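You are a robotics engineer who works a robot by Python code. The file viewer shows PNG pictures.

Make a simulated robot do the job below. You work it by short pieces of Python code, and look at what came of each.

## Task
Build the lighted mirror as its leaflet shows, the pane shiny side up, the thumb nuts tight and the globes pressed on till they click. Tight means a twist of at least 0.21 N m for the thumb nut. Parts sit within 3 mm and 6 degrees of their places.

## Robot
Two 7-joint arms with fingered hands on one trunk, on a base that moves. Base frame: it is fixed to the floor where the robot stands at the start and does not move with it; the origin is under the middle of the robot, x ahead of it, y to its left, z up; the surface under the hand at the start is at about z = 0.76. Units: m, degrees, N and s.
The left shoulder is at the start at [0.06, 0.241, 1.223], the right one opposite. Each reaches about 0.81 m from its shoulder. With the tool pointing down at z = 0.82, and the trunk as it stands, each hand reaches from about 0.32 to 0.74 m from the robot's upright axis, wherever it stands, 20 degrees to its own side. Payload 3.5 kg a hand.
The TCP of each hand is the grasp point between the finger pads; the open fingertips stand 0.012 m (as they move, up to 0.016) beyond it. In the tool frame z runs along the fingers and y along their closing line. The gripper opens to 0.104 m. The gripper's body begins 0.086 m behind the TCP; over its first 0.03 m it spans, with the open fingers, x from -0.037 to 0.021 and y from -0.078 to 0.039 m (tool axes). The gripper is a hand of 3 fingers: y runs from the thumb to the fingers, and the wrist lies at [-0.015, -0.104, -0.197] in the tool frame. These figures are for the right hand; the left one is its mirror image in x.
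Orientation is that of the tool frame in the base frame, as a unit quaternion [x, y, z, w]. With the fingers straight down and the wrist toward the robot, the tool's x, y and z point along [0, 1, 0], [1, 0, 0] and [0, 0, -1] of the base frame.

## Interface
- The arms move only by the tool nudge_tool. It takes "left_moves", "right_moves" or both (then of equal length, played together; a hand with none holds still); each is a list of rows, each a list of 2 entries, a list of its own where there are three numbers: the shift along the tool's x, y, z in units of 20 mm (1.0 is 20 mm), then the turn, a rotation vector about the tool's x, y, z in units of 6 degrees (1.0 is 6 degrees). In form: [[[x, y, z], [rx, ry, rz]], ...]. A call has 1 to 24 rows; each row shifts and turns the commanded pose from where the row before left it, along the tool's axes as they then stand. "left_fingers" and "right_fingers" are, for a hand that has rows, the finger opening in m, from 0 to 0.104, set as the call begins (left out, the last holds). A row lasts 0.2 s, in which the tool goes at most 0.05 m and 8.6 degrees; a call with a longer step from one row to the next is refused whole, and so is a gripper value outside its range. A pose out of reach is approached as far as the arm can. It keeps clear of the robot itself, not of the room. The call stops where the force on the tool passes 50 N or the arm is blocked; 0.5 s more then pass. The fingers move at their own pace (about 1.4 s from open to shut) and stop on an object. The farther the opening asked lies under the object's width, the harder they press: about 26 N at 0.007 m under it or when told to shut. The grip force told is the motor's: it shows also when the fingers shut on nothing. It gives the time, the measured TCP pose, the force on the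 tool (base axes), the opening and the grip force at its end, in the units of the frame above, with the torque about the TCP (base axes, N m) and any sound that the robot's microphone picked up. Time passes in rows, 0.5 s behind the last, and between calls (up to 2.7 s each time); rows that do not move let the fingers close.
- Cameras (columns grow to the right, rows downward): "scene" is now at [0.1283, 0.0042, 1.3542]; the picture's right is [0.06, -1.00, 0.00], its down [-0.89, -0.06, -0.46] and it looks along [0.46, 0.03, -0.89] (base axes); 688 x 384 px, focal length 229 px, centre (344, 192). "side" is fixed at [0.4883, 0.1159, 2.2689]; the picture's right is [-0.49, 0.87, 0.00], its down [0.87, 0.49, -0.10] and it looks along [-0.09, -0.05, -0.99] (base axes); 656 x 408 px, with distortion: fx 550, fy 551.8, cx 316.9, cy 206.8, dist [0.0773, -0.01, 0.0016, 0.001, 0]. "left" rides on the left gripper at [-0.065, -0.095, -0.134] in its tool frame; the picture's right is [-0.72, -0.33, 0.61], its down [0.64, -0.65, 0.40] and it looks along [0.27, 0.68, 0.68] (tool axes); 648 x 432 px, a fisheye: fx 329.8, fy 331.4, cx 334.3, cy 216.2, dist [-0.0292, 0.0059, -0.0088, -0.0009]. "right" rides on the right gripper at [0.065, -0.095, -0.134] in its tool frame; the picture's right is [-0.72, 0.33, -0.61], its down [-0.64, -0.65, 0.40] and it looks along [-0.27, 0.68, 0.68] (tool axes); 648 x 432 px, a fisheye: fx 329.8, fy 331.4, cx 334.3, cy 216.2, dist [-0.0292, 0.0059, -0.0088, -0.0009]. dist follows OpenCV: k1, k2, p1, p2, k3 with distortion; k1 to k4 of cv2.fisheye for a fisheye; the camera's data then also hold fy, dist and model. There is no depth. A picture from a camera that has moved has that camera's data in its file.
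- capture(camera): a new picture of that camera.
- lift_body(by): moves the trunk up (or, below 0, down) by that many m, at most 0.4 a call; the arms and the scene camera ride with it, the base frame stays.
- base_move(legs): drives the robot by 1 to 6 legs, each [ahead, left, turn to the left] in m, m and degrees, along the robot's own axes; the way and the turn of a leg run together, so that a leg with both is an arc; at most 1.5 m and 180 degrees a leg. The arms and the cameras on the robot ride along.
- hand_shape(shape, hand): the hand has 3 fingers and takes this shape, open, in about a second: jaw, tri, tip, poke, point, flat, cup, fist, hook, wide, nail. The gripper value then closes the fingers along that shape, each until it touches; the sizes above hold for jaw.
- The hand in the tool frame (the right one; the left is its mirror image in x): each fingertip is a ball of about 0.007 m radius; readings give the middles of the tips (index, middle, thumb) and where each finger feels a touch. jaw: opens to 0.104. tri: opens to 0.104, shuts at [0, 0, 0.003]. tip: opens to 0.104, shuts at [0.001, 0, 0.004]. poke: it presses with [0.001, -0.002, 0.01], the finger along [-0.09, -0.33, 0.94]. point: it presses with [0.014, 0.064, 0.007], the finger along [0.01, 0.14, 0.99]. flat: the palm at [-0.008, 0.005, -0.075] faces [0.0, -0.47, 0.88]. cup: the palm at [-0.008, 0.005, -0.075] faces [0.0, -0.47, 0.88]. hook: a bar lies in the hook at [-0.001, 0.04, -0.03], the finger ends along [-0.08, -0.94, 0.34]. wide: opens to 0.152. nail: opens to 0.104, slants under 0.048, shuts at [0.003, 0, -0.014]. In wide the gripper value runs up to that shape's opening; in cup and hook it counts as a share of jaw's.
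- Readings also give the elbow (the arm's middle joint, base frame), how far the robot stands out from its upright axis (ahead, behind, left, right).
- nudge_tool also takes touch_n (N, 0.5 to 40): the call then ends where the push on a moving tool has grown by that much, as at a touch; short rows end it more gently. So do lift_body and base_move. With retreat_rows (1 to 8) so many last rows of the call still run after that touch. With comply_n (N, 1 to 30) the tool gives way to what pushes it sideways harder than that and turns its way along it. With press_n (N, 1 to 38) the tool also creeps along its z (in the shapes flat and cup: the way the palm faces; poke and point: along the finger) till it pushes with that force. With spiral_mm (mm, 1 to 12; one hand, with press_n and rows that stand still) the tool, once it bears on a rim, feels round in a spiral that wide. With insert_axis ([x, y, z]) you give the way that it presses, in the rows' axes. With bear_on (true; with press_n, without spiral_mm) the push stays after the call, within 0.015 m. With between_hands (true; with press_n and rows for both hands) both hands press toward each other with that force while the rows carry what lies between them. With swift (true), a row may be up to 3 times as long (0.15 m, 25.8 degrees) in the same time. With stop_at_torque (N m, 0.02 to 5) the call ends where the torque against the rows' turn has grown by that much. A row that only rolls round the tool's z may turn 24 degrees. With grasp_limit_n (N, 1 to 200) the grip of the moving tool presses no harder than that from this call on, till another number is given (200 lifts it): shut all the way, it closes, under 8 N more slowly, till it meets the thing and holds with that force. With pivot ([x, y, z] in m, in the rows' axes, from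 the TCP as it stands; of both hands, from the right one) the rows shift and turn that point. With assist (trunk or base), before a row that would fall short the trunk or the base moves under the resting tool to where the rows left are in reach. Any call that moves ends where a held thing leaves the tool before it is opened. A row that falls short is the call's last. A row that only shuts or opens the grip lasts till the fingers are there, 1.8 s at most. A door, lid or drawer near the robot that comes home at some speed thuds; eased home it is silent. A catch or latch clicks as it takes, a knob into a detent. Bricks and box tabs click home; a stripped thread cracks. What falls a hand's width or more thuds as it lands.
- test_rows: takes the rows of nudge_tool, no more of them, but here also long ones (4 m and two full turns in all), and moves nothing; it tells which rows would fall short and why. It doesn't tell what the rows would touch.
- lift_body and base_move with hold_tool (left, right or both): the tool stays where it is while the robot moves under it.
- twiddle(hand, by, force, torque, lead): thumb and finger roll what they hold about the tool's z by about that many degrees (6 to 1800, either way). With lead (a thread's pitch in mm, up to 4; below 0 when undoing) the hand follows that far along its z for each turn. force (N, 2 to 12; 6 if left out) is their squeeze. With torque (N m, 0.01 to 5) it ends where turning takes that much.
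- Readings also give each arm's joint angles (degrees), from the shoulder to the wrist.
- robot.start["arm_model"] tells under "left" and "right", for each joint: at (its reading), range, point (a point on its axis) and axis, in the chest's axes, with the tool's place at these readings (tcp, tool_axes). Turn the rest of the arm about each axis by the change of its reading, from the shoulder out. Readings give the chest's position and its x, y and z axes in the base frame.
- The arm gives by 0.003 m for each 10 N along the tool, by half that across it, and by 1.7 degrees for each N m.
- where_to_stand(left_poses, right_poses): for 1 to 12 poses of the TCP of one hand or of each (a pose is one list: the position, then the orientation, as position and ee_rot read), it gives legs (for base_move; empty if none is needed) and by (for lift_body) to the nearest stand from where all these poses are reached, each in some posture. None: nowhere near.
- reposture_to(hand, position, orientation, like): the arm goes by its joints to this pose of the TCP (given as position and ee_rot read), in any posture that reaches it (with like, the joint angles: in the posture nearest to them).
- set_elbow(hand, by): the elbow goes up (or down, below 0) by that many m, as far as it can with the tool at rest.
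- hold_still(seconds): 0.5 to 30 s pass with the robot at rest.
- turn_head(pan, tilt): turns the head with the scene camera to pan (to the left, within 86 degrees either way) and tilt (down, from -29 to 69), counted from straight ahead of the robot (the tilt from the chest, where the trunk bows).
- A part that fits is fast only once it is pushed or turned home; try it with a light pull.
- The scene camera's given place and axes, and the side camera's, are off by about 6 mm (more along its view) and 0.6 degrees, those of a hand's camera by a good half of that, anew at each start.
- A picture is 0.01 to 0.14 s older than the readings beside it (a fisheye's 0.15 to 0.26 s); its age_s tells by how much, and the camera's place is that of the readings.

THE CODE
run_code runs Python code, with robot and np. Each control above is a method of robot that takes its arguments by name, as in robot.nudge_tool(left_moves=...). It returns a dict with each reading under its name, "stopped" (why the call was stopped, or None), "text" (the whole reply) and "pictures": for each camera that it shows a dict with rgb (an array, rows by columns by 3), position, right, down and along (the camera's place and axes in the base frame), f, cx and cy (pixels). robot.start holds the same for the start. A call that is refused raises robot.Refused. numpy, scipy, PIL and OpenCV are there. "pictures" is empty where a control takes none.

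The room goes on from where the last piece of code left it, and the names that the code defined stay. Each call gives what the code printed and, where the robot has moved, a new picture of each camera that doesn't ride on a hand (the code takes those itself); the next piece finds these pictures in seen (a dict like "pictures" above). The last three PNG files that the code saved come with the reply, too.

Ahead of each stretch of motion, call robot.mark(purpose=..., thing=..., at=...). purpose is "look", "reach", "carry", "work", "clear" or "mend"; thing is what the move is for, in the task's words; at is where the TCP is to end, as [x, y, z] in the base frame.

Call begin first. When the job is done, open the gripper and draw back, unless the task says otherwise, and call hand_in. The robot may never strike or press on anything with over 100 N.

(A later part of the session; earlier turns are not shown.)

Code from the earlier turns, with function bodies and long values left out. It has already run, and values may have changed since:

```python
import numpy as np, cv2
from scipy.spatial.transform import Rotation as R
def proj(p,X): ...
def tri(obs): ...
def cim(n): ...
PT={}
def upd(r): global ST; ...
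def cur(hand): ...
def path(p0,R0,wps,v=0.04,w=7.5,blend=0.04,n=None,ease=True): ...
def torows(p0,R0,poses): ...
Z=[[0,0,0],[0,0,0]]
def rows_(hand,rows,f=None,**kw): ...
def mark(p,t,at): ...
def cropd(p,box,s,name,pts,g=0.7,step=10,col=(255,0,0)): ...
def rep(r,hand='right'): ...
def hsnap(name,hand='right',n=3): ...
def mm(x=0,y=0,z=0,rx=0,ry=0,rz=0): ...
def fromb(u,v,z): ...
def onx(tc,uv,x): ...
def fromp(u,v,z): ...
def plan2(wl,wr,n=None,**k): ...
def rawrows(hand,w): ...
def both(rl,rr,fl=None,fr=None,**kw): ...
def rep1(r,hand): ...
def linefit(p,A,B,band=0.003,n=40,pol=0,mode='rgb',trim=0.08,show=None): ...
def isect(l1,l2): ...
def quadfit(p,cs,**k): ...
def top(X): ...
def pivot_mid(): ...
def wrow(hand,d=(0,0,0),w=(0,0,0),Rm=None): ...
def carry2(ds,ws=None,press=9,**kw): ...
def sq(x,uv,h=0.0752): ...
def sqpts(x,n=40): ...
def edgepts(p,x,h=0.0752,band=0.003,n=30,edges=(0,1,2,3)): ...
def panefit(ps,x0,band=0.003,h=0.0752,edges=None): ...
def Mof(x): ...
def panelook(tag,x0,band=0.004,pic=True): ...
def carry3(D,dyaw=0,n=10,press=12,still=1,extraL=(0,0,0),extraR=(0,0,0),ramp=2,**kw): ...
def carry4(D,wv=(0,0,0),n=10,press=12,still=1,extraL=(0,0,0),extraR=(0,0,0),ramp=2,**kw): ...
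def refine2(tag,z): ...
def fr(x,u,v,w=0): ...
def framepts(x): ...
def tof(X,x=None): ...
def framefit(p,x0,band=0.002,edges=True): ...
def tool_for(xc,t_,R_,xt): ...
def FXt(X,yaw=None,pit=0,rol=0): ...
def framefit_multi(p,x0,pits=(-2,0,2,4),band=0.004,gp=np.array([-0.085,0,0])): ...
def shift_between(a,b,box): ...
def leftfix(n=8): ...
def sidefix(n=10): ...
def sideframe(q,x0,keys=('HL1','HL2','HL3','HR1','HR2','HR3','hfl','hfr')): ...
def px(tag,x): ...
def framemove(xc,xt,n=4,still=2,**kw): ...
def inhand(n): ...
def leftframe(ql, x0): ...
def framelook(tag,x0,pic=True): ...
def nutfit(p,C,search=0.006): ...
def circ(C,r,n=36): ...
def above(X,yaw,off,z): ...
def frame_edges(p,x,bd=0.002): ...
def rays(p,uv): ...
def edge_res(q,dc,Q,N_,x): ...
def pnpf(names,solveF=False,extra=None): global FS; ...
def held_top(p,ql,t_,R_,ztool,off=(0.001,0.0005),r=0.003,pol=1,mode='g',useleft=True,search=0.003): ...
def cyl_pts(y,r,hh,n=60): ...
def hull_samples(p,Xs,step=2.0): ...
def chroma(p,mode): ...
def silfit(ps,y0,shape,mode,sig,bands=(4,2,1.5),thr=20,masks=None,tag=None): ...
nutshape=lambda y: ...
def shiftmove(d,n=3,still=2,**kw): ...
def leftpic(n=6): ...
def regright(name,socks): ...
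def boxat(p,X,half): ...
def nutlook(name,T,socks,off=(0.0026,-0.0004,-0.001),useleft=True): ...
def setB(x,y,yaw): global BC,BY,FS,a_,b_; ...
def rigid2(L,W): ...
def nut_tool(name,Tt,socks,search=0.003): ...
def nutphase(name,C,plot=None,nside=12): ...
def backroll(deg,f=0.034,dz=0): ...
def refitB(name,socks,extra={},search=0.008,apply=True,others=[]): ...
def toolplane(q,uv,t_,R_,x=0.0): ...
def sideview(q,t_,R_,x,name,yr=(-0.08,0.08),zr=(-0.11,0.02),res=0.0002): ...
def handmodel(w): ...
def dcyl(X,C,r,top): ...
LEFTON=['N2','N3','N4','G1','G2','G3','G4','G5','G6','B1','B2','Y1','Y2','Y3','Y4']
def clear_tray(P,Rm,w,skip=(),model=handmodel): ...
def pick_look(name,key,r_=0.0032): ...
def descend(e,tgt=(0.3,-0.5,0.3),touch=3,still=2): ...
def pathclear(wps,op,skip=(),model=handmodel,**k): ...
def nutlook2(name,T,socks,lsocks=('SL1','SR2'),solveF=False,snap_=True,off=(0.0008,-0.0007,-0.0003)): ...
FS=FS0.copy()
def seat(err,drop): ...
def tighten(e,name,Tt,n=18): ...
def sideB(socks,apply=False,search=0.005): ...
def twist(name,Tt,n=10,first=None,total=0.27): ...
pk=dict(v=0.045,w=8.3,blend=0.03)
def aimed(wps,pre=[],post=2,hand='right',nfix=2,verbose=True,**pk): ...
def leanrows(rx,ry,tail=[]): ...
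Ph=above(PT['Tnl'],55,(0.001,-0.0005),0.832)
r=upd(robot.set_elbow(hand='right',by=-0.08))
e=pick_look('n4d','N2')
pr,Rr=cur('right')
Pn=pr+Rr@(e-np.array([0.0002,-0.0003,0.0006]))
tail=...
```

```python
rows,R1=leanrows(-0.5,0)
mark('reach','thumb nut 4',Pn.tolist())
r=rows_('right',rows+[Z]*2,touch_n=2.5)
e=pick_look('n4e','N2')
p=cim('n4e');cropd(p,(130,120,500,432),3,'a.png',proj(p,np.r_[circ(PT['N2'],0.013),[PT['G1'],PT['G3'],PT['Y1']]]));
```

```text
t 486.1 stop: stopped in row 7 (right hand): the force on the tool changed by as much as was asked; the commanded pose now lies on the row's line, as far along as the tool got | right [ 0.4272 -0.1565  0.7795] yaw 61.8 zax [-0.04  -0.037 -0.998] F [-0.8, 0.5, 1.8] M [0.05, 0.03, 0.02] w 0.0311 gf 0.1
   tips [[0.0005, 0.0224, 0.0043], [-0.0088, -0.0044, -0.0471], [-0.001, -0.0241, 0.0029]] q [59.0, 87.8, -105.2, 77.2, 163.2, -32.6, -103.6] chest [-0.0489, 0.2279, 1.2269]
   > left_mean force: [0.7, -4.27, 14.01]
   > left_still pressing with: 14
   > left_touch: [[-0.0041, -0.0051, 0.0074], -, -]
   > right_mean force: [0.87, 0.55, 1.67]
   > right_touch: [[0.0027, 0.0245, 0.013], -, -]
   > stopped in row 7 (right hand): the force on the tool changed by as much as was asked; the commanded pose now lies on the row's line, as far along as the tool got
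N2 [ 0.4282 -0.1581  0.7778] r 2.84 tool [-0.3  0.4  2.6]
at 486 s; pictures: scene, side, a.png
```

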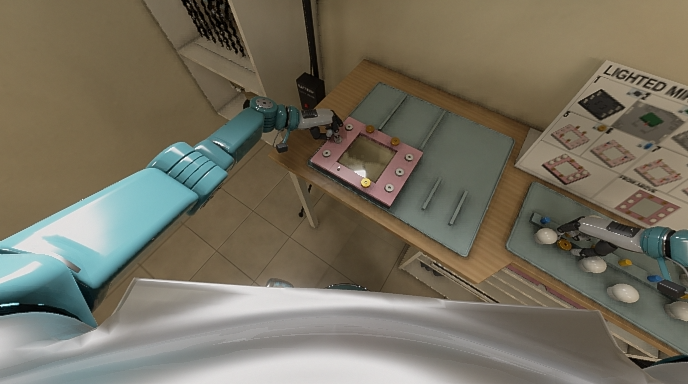

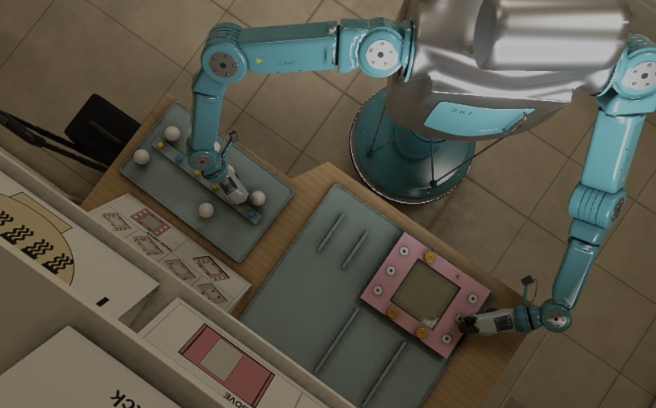

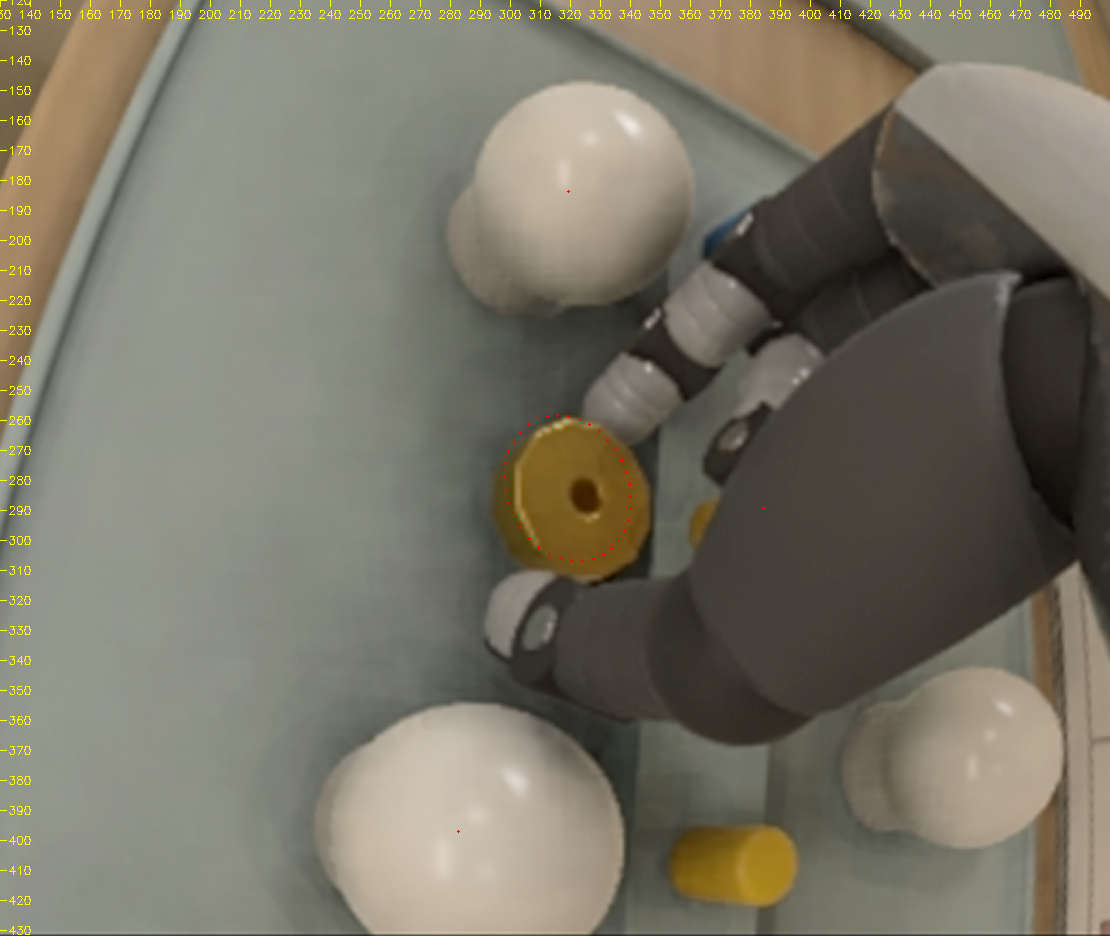

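```python
r=rows_('right',[mm(-0.4,0.3,0.9,0,0,0),Z,Z,Z],f=0.015,grasp_limit_n=10)
e=pick_look('n4f','N2')
pr,Rr=cur('right')
Ph=above(PT['Tnl'],55,(0.0005,-0.0005),0.832)
wps=[(pr+[0,0,0.065],Rr),(np.array([0.43,0.0,0.865]),40),(Ph+[0,-0.04,0.028],52),(Ph,55)]
print(pathclear(wps,0.024,['N2'],**pk))
rows=aimed(wps,**pk)
```

```text
t 487.4 stop: None | right [ 0.4277 -0.1566  0.7781] yaw 61.8 zax [-0.038 -0.036 -0.999] F [0.2, 0.8, 3.8] M [0.07, -0.03, -0.01] w 0.0217 gf 10.1
   tips [[0.0003, 0.0171, 0.0034], [-0.0088, -0.0043, -0.0527], [0.0004, -0.0196, 0.0037]] q [58.9, 87.6, -105.2, 77.0, 163.6, -32.6, -103.9] chest [-0.0486, 0.2284, 1.2269]
   > left_mean force: [1.47, -3.93, 14.06]
   > left_still pressing with: 14
   > left_touch: [[-0.0067, -0.0035, 0.0075], -, -]
   > right_mean force: [0.59, 1.74, 3.22]
   > right_touch: [[0.001, 0.0139, 0.0058], -, [-0.0004, -0.0138, 0.0033]]
N2 [ 0.4277 -0.157   0.7778] r 2.88 tool [ 0.4 -0.4  1.8]
((1.3, 'rack', 'ix'), [0.428, -0.157, 0.783])
every row is in reach | aim error [ 1.5 -0.4 -0.9]
at 487 s; pictures: scene, side, a.png
```

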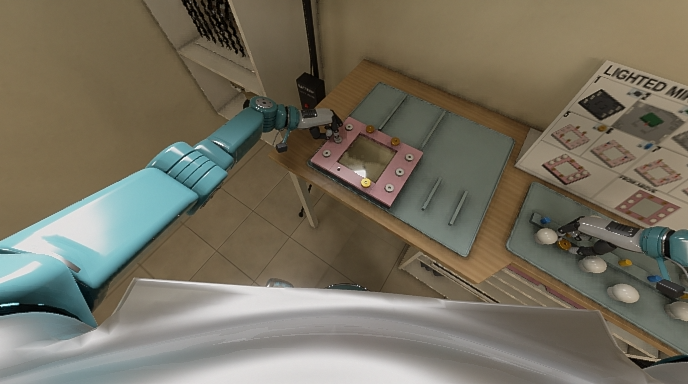

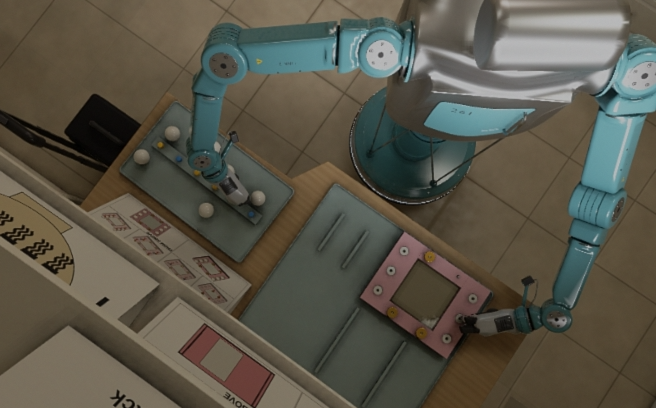

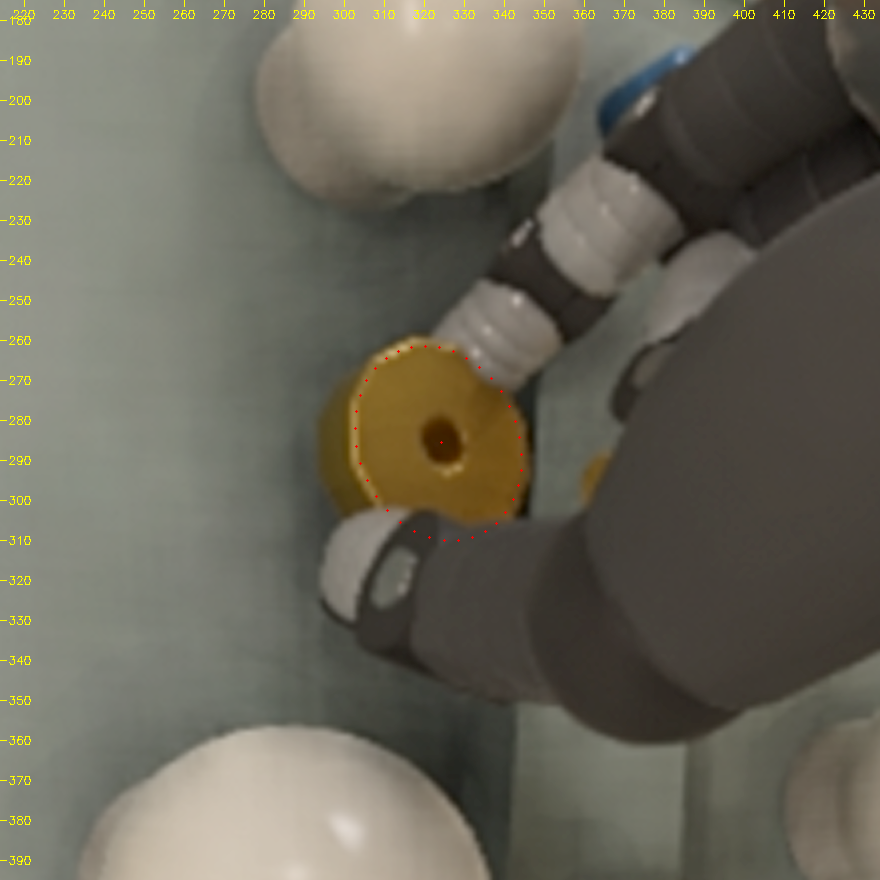

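```python
LEFTON.remove('N2');T=PT['Tnl']
mark('carry','thumb nut 4',Ph.tolist())
r=rows_('right',rows)
y,h=nutlook2('n4g',T,['SL1'],lsocks=('SL1',),off=(0.0005,-0.0005,0.0015))
cropd(cim('n4g'),(0,0,648,432),2,'b.png',proj(cim('n4g'),framepts(FS)));cropd(cim('n4gl'),(0,0,648,432),2,'c.png',proj(cim('n4gl'),framepts(FS)));
```

```text
t 491.7 stop: None | right [0.3376 0.4564 0.8309] yaw 55.0 zax [-0.004  0.001 -1.   ] F [0.0, 0.4, -0.5] M [0.0, -0.03, -0.01] w 0.0215 gf 10.7
   tips [[0.0005, 0.0158, 0.0034], [-0.0081, -0.0031, -0.0595], [0.0004, -0.0196, 0.0037]] q [60.0, 12.9, -81.2, 89.1, 27.4, -63.1, 50.3] chest [-0.0487, 0.2277, 1.2266]
   > left_mean force: [0.17, -4.81, 14.4]
   > left_still pressing with: 14
   > left_touch: [[-0.0029, -0.0045, 0.0082], -, -]
   > right_mean force: [0.13, 0.29, -0.31]
   > right_touch: [[0.0016, 0.012, 0.0037], -, [-0.0006, -0.0135, 0.003]]
SL1 d [ 1.41 -0.94] r 3.52 res 0.07 ok 1.00
SL1 d [0.55 2.24] r 3.71 res 0.06 ok 1.00
n4g corr [-0.4 -0.7 -0.1] [ 0.11 -0.16 -0.14] pts [-0.2  0.1] edges 22 0.22
n4gl corr [ 1.1 -1.6  0.2] [ 0.15  0.09 -0.05] pts [0.2 0.5] edges 45 0.70
nut [ 0.3353  0.4547  0.8304  1.3373 -1.3186  0.0136  0.0089] sd [0.1 0.1 0.2] [0.8 0.7] tool [ 0.8 -2.1  0.5] err [-2.9 -2.  19.4] hole err [-3.1 -1.4 19.4]
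at 492 s; pictures: scene, side, a.png, b.png, c.png
```

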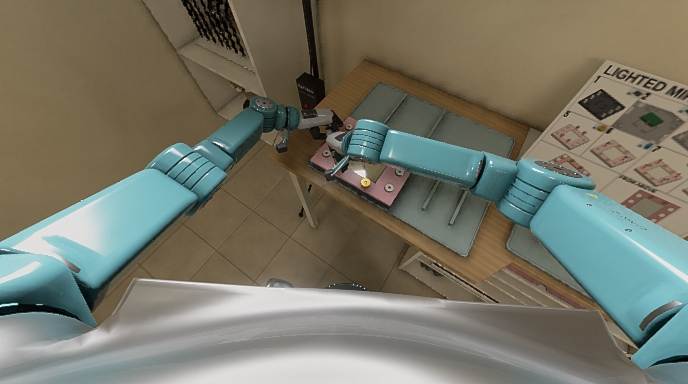

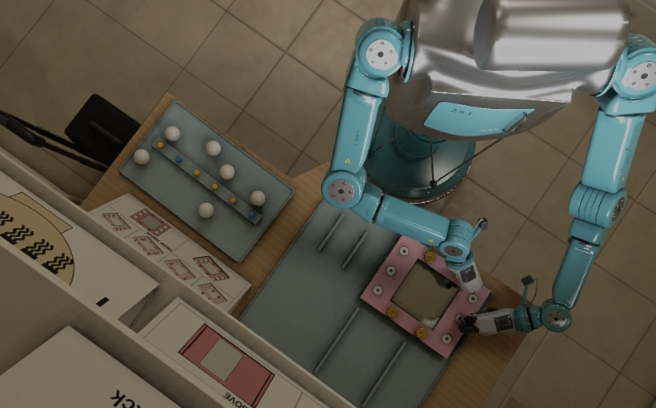

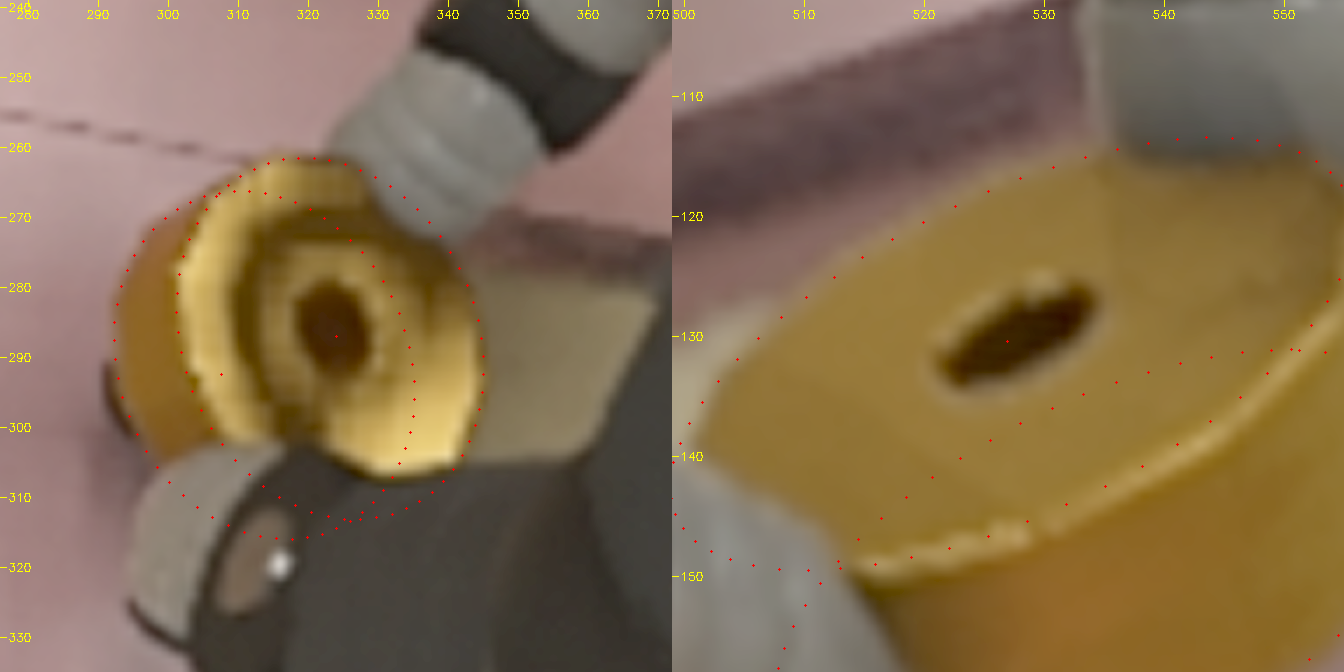

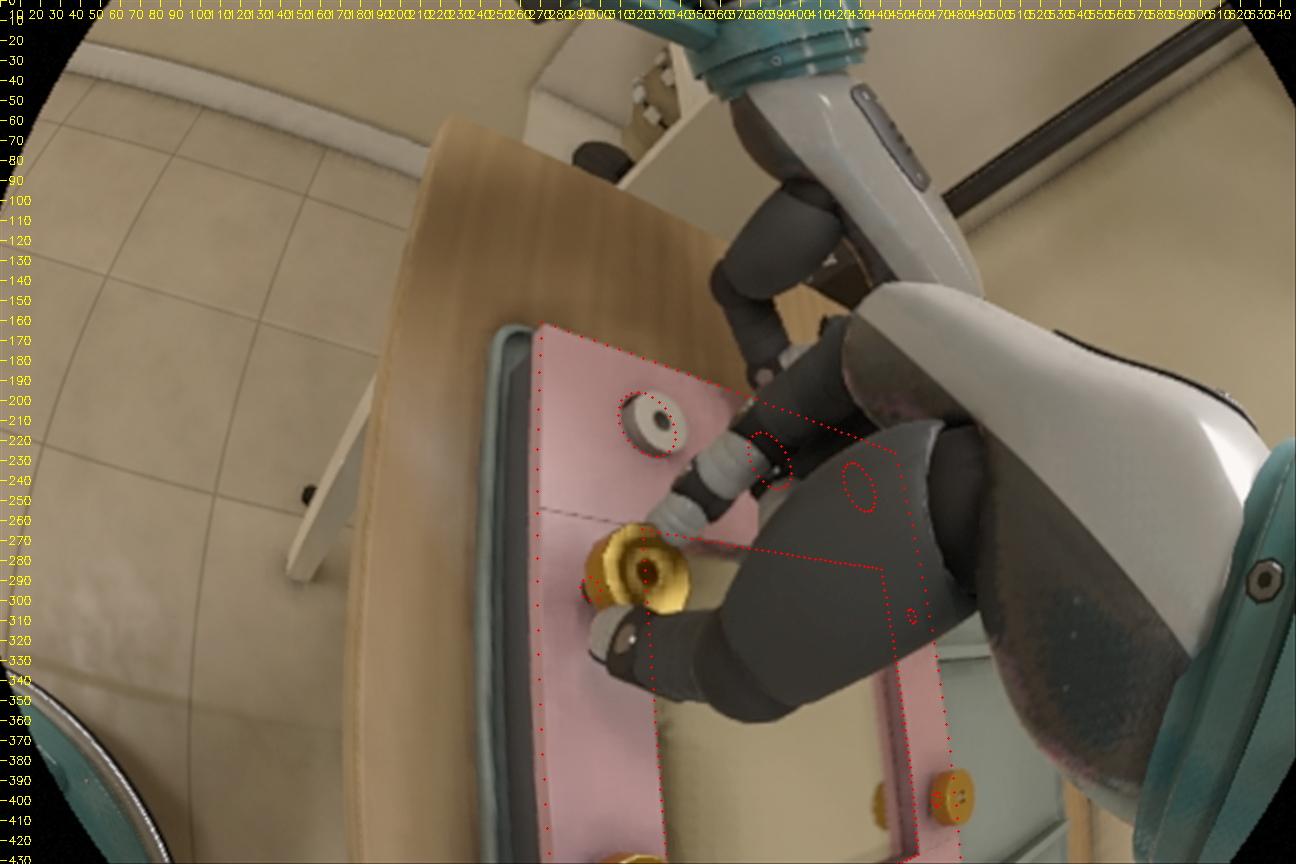

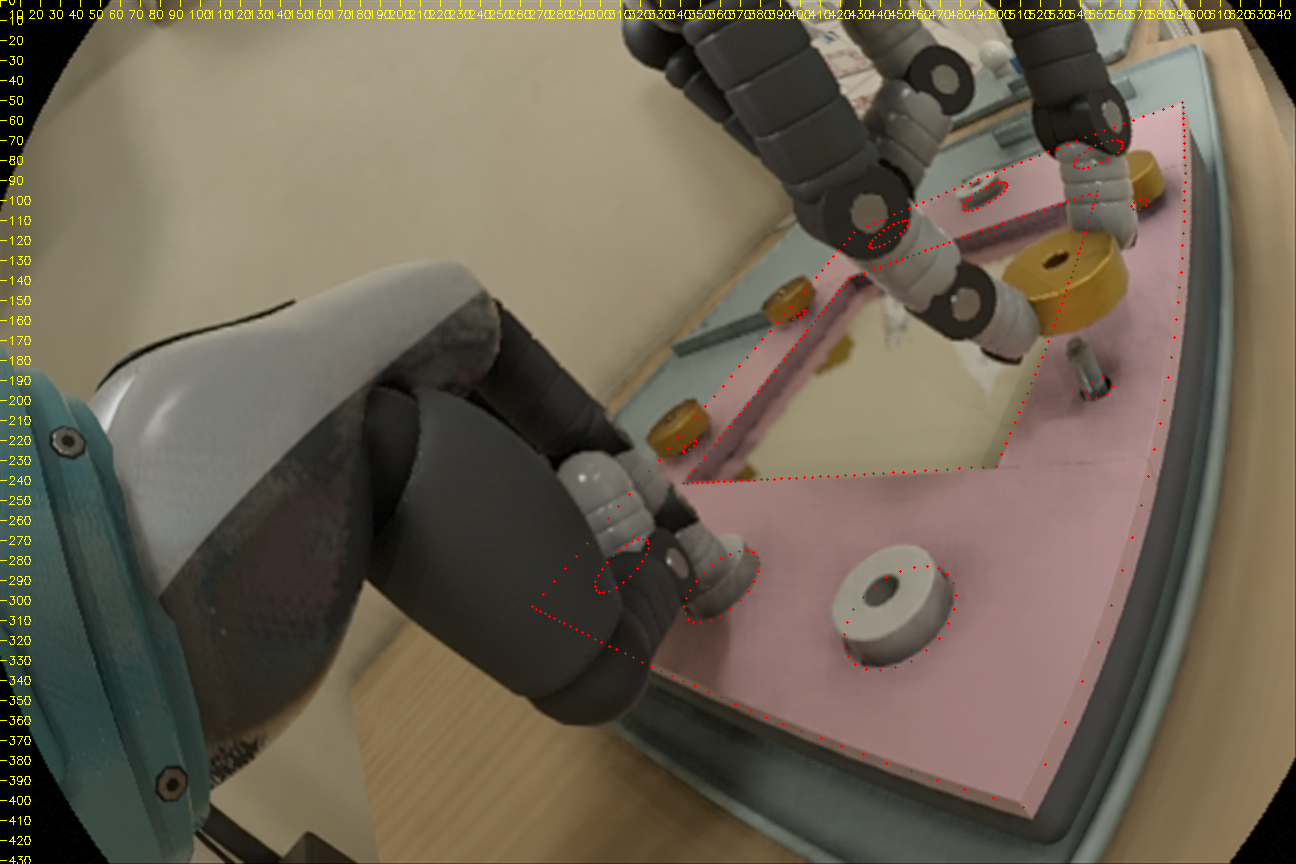

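```python
mark('carry','thumb nut 4',[0.3403,0.4579,0.817])
d=np.array([0.0027,0.0016,0])
r=rows_('right',[wrow('right',d*0.75),wrow('right',d*0.25)]+[Z]*12,press_n=3)
y,h=nutlook2('n4h',T,['SL1'],lsocks=('SL1',),off=(0.0008,-0.002,0.0005))
```

```text
t 494.8 stop: None | right [0.3411 0.4572 0.816 ] yaw 55.0 zax [-0.003  0.003 -1.   ] F [2.9, -0.9, 4.5] M [-0.01, -0.01, 0.02] w 0.0207 gf 9.9
   tips [[0.0, 0.017, 0.0026], [-0.0081, -0.0031, -0.0595], [0.0004, -0.0196, 0.0037]] q [58.8, 12.1, -81.5, 86.0, 26.4, -60.5, 49.7] chest [-0.0492, 0.2274, 1.2263]
   > left_mean force: [0.66, -4.7, 14.21]
   > left_still pressing with: 14
   > left_touch: [[-0.0043, -0.0053, 0.0085], -, -]
   > right_mean force: [0.57, 0.15, 0.09]
   > right_touch: [[0.0005, 0.013, 0.0046], -, [-0.0009, -0.0145, 0.0028]]
SL1 d [ 0.78 -1.91] r 3.44 res 0.07 ok 1.00
SL1 d [0.23 2.47] r 3.67 res 0.05 ok 1.00
n4h corr [-0.4 -1.2 -0.5] [ 0.18 -0.09 -0.17] pts [-0.3  0.2] edges 29 0.22
n4hl corr [ 0.8 -1.7 -0. ] [0.21 0.15 0.04] pts [0.1 0.2] edges 30 0.44
nut [ 0.3405  0.4576  0.8158 -4.0348  3.3388  0.0136  0.01  ] sd [0.3 0.2 0.2] [0.9 1.1] tool [ 0.  -0.7  0. ] err [2.2 0.9 4.8] hole err [1.6 0.7 4.8]
at 495 s; pictures: scene, side, a.png
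```

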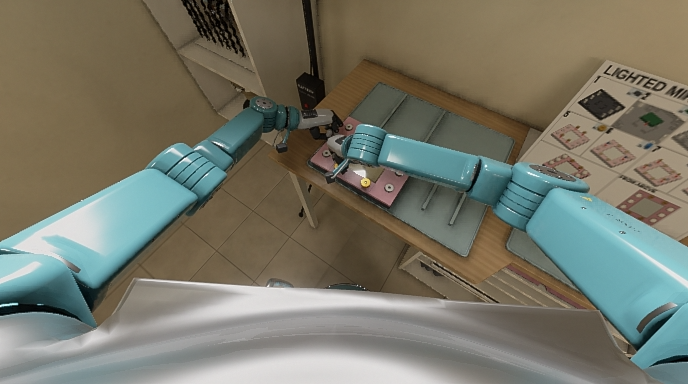

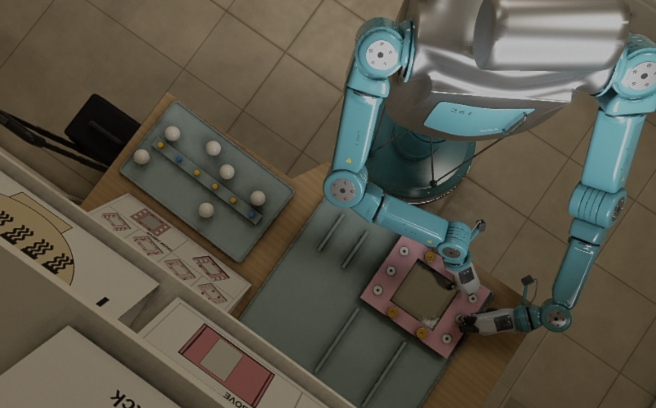

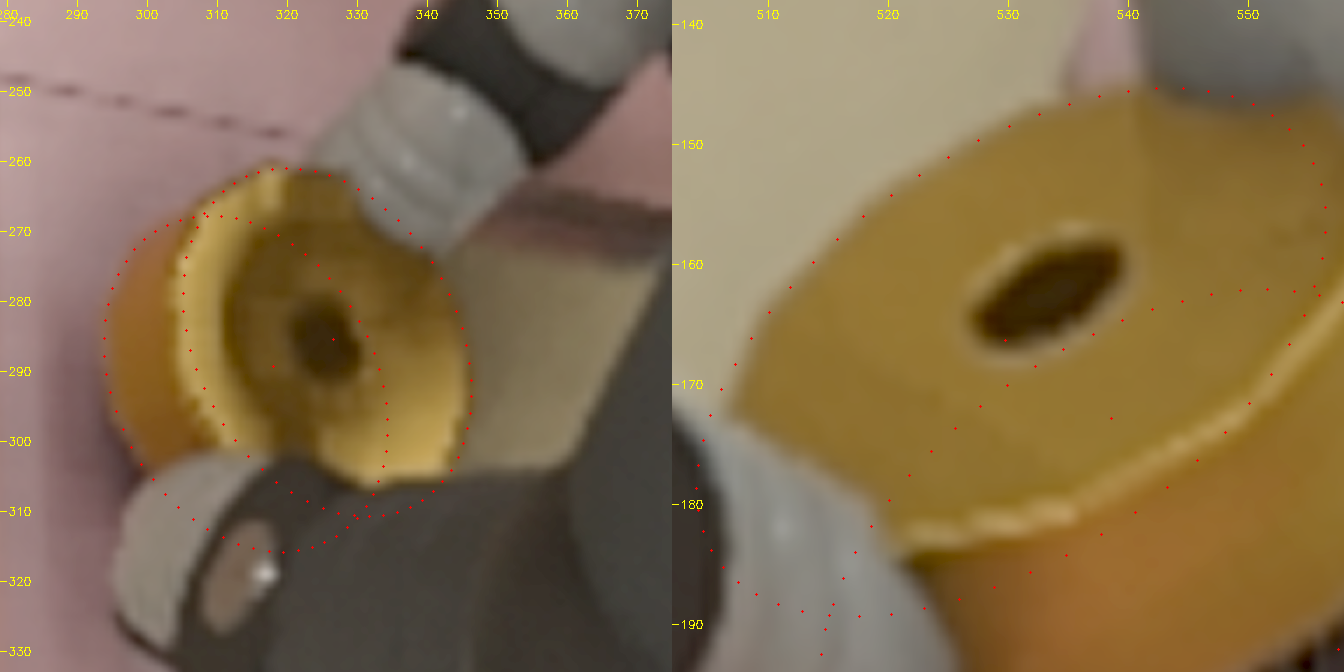

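```python
X,er=tri([(cim('n4h'),np.array([325.4,286.0])),(cim('n4hl'),np.array([533.3,162.0]))]);print(np.round((X-T)*1e3,1),er)
if np.hypot(*(X-T)[:2])<0.0018 and X[2]<0.8178:
    mark('work','thumb nut 4',[0.3411,0.4572,0.813])
    r=upd(robot.twiddle(hand='right',by=1200,lead=0.45,force=8,torque=0.06));rep(r)
    y,h=nutlook2('n4i',T,['SL1'],lsocks=('SL1',))
```

```text
[0.2 0.2 6. ] [array([-0.4,  0. ]), array([-0.4, -0.1])]
t 552.1 stop: the twist at the wrist rose to the torque asked for | right [0.341  0.4592 0.8123] yaw 55.0 zax [-0.004  0.001 -1.   ] F [-0.2, 0.2, 0.4] M [-0.03, -0.01, -0.01] w 0.0301 gf 0.1
   tips [[-0.0001, 0.0216, 0.0037], [-0.0074, -0.0024, -0.0502], [-0.0003, -0.0233, 0.002]] q [58.6, 12.0, -81.6, 85.6, 26.2, -60.2, 49.7] chest [-0.049, 0.2278, 1.2262]
   > left_still pressing with: 14
   > left_touch: [[-0.0029, -0.0065, 0.006], -, -]
   > fingers rolled: 1167.0
   > strokes: 29
   > stopped: the twist at the wrist rose to the torque asked for
SL1 d [ 0.35 -0.11] r 3.52 res 0.09 ok 1.00
SL1 d [1.14 1.8 ] r 3.82 res 0.06 ok 1.00
n4i corr [-0.4 -0.1 -1. ] [ 0.02  0.07 -0.18] pts [-0.2  0.2] edges 29 0.26
n4il corr [ 1.5 -1.3  0.1] [0.12 0.1  0.09] pts [0.1 0.3] edges 35 0.69
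nut [ 0.3381  0.4567  0.8129  2.1214 -0.0093  0.0134  0.0104] sd [0.1 0.1 0.2] [0.8 0.7] tool [ 0.9 -2.4 -0.1] err [-0.1 -0.   1.9] hole err [0.4 0.2 1.9]
at 552 s; pictures: scene, side, a.png
```

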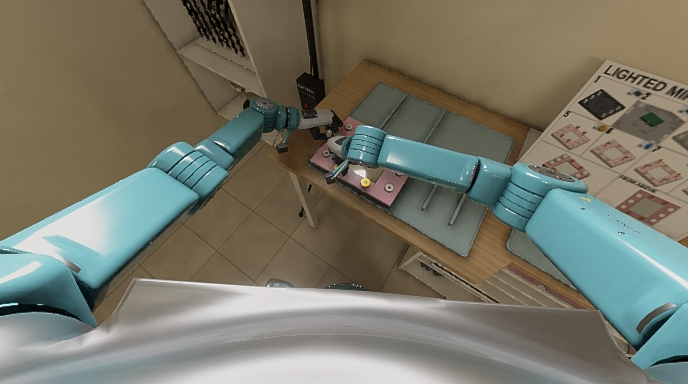

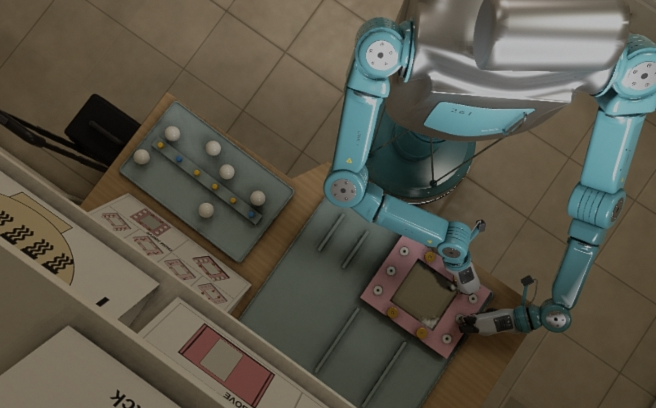

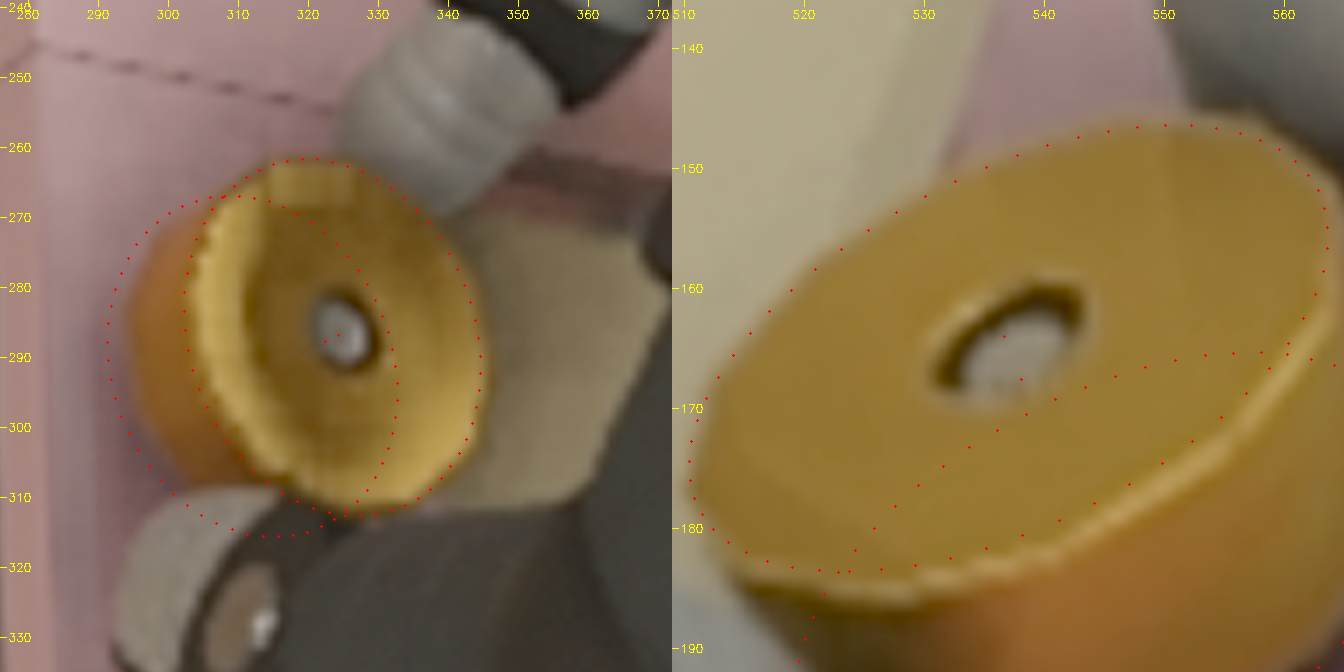

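```python
Tt=T.copy();Tt[2]=0.8125
print(robot.test_rows(right_moves=[mm(0,0,0,0,0,2.2)]*23)['text'].split('\n')[0])
r=twist('n4j',Tt,n=23,first=mm(0.3,-1.3,0.2,0,0,0))
```

```text
every row is in reach
t 553.4 stop: None | right [0.3395 0.456  0.8124] yaw 55.0 zax [-0.003  0.003 -1.   ] F [0.7, 2.4, -0.4] M [0.03, -0.06, 0.01] w 0.0169 gf 26.6
   tips [[0.0003, 0.0183, 0.0049], [-0.0074, -0.0024, -0.0502], [0.0, -0.0162, 0.0025]] q [58.4, 12.1, -81.7, 86.0, 25.8, -60.3, 49.9] chest [-0.0489, 0.2279, 1.2262]
   > left_mean force: [2.49, -3.84, 14.22]
   > left_still pressing with: 14
   > left_touch: [[-0.0028, -0.0056, 0.0058], -, -]
   > right_mean force: [1.48, 1.37, 0.48]
   > right_touch: [[-0.0003, 0.0141, 0.0039], -, [0.0006, -0.0111, 0.0018]]
F tool [0.8 2.4 0.4] M0 0.01
n4j0 {8: (np.float64(0.144), np.float64(14.1)), 10: (np.float64(0.073), np.float64(-12.8)), 12: (np.float64(0.127), np.float64(-8.9)), 14: (np.float64(0.072), np.float64(2.2)), 16: (np.float64(0.087), np.float64(7.4))} 109
[327.46137768 284.88159676]
t 557.0 stop: stopped in row 9 (right hand): the torque grew by the amount asked; the commanded pose is now the measured one | right [0.3385 0.4586 0.8132] yaw 38.6 zax [-0.004 -0.    -1.   ] F [-0.1, 1.3, -0.8] M [0.06, -0.04, 0.24] w 0.0166 gf 25.8
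   tips [[0.0009, 0.0177, 0.0034], [-0.0081, -0.0037, -0.0595], [-0.0039, -0.0166, 0.0025]] q [55.0, 7.7, -78.8, 85.1, 16.3, -72.0, 64.4] chest [-0.0491, 0.2278, 1.2262]
   > left_still pressing with: 14
   > left_touch: [[-0.0021, -0.0059, 0.0041], -, -]
   > right_touch: [[-0.0004, 0.0143, 0.0043], -, [-0.0018, -0.0123, 0.003]]
   > stopped in row 9 (right hand): the torque grew by the amount asked; the commanded pose is now the measured one
F tool [1.1 0.7 0.8]
n4j {8: (np.float64(0.13), np.float64(-1.5)), 10: (np.float64(0.063), np.float64(-7.8)), 12: (np.float64(0.2), np.float64(14.1)), 14: (np.float64(0.024), np.float64(7.8)), 16: (np.float64(0.018), np.float64(6.7))} 108
[327.99428925 286.23468797]
at 557 s; pictures: scene, side, a.png
```

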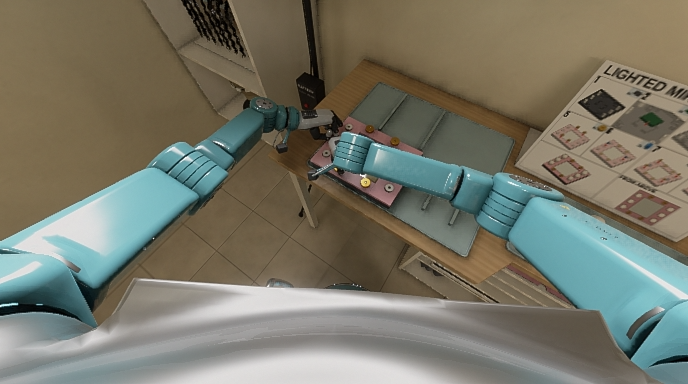

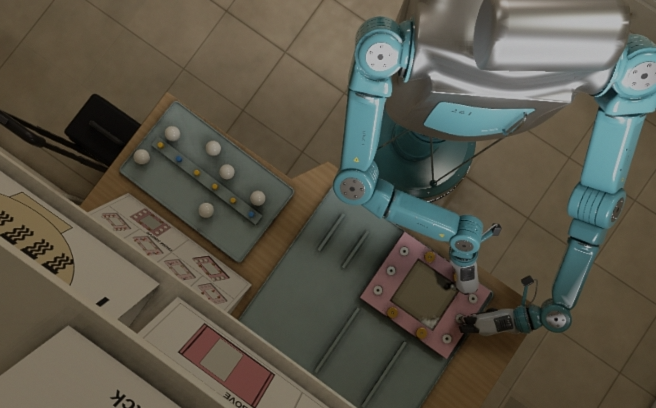

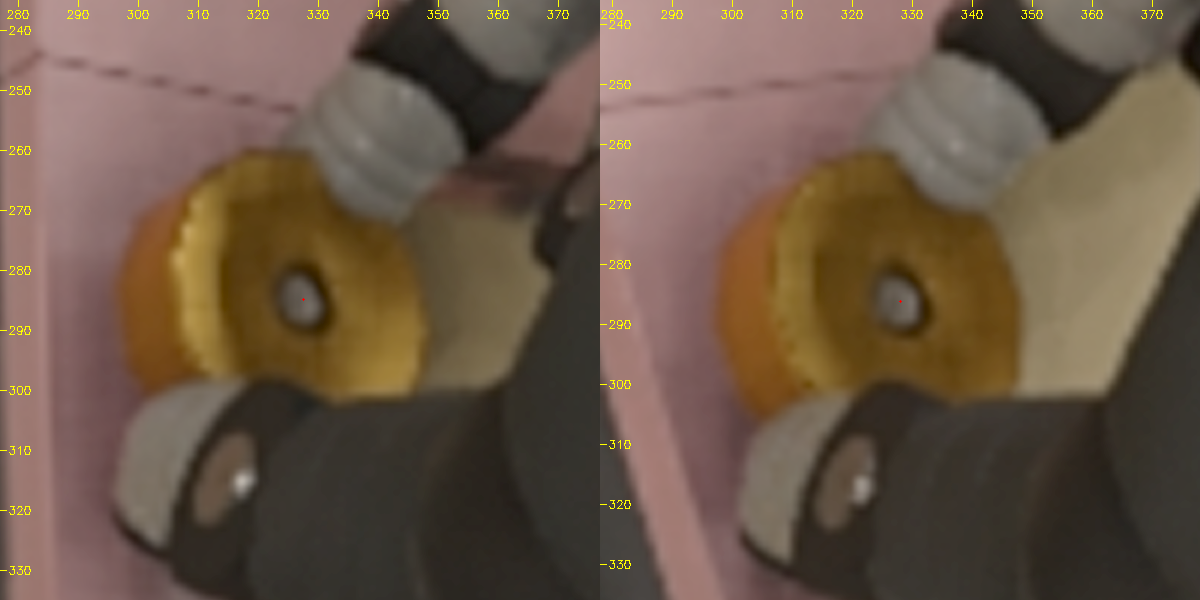

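```python
r=rows_('right',[mm(0,0,0,0,0,1.5)]*4,stop_at_torque=0.07)
p=hsnap('n4k',n=5);C=nutphase('n4k',Tt);print(proj(p,C));cropd(p,boxat(p,C,50),6,'a.png',proj(p,[C]));
```

```text
t 558.8 stop: stopped in row 4 (right hand): the torque grew by the amount asked; the commanded pose is now the measured one | right [0.3389 0.4581 0.8126] yaw 34.6 zax [-0.004  0.002 -1.   ] F [0.9, -1.0, 0.3] M [0.01, -0.01, 0.34] w 0.0166 gf 26.4
   tips [[0.0012, 0.0164, 0.0038], [-0.0081, -0.0037, -0.0595], [-0.001, -0.0178, 0.0031]] q [54.2, 6.4, -78.2, 84.3, 14.1, -74.7, 67.7] chest [-0.049, 0.2277, 1.2262]
   > left_still pressing with: 14
   > left_touch: [[-0.0022, -0.0058, 0.005], -, -]
   > right_touch: [[-0.0002, 0.0134, 0.0037], -, [0.0005, -0.0123, 0.0031]]
   > stopped in row 4 (right hand): the torque grew by the amount asked; the commanded pose is now the measured one
n4k {8: (np.float64(0.037), np.float64(-11.8)), 10: (np.float64(0.072), np.float64(14.8)), 12: (np.float64(0.259), np.float64(9.9)), 14: (np.float64(0.033), np.float64(4.7)), 16: (np.float64(0.048), np.float64(10.7))} 105
[327.04985427 287.76574097]
at 559 s; pictures: scene, side, a.png
```

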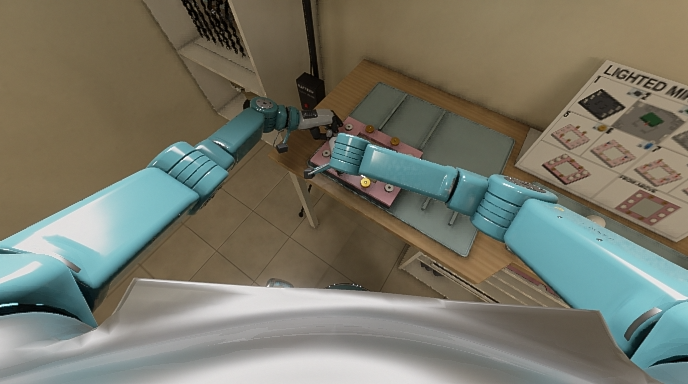

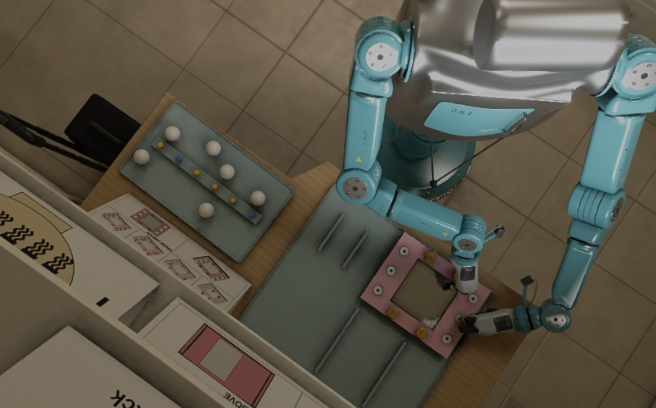

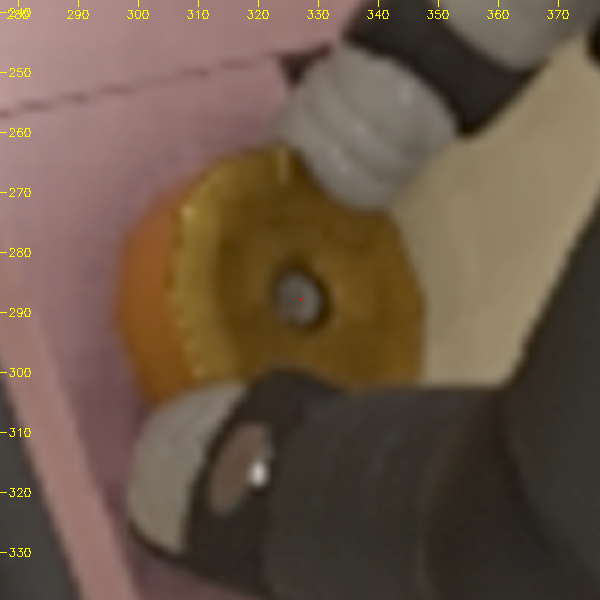

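```python
T=PT['Tfl'];Tt=T.copy();Tt[2]=0.8125
pr,Rr=cur('right');P=np.array([Tt[0]+0.001,Tt[1]-0.001,0.8150])
wps=[(pr+[0,0,0.028],36),(fromb(0,0.015,0.845),45),(P+[0,0,0.026],55),(P,55)]
rows=aimed(wps,pre=[mm(0,0,-0.5,0,0,0)],v=0.03,blend=0.02);print(len(rows))
mark('reach','thumb nut 1, to check it is still tight',P.tolist())
r=rows_('right',rows,f=0.037)
e=nut_tool('c1',Tt,['SL1','SL3']);p=cim('c1');print(proj(p,Tt));nutphase('c1',Tt);cropd(p,(0,0,648,432),2,'a.png',proj(p,framepts(FS)));
```

```text
every row is in reach | aim error [ 0.3 -1.   0.8]
13
t 562.6 stop: None | right [0.5134 0.4388 0.8151] yaw 54.3 zax [ 0.  0. -1.] F [0.5, -0.6, -0.6] M [-0.02, -0.02, 0.01] w 0.0351 gf 0.1
   tips [[0.0003, 0.0265, 0.0038], [-0.0092, -0.0033, -0.0467], [-0.0001, -0.0268, 0.0028]] q [66.3, 7.5, -72.1, 46.6, 52.4, -42.2, 11.1] chest [-0.049, 0.2279, 1.226]
   > left_mean force: [3.11, -3.16, 14.8]
   > left_still pressing with: 14
   > left_touch: [[-0.0026, -0.0061, 0.0057], -, -]
   > right_mean force: [-0.06, -0.04, -0.39]
SL1 d [ 0.62 -0.47] r 3.63 res 0.05 ok 1.00
SL3 d [-0.02 -0.32] r 3.49 res 0.07 ok 1.00
c1 corr [ 0.4  0.1 -0.7] [ 0.09 -0.1   0.1 ] pts [0.  0.2 0.1 0.1] edges 29 0.34
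nut [0.5122 0.4404 0.8125] r 3.10 in tool [1.7 1.9 2.1]
[323.85567846 280.54039568]
c1 {8: (np.float64(0.1), np.float64(6.0)), 10: (np.float64(0.048), np.float64(3.8)), 12: (np.float64(0.151), np.float64(6.1)), 14: (np.float64(0.033), np.float64(0.8)), 16: (np.float64(0.031), np.float64(-3.8))} 180
at 563 s; pictures: scene, side, a.png
```

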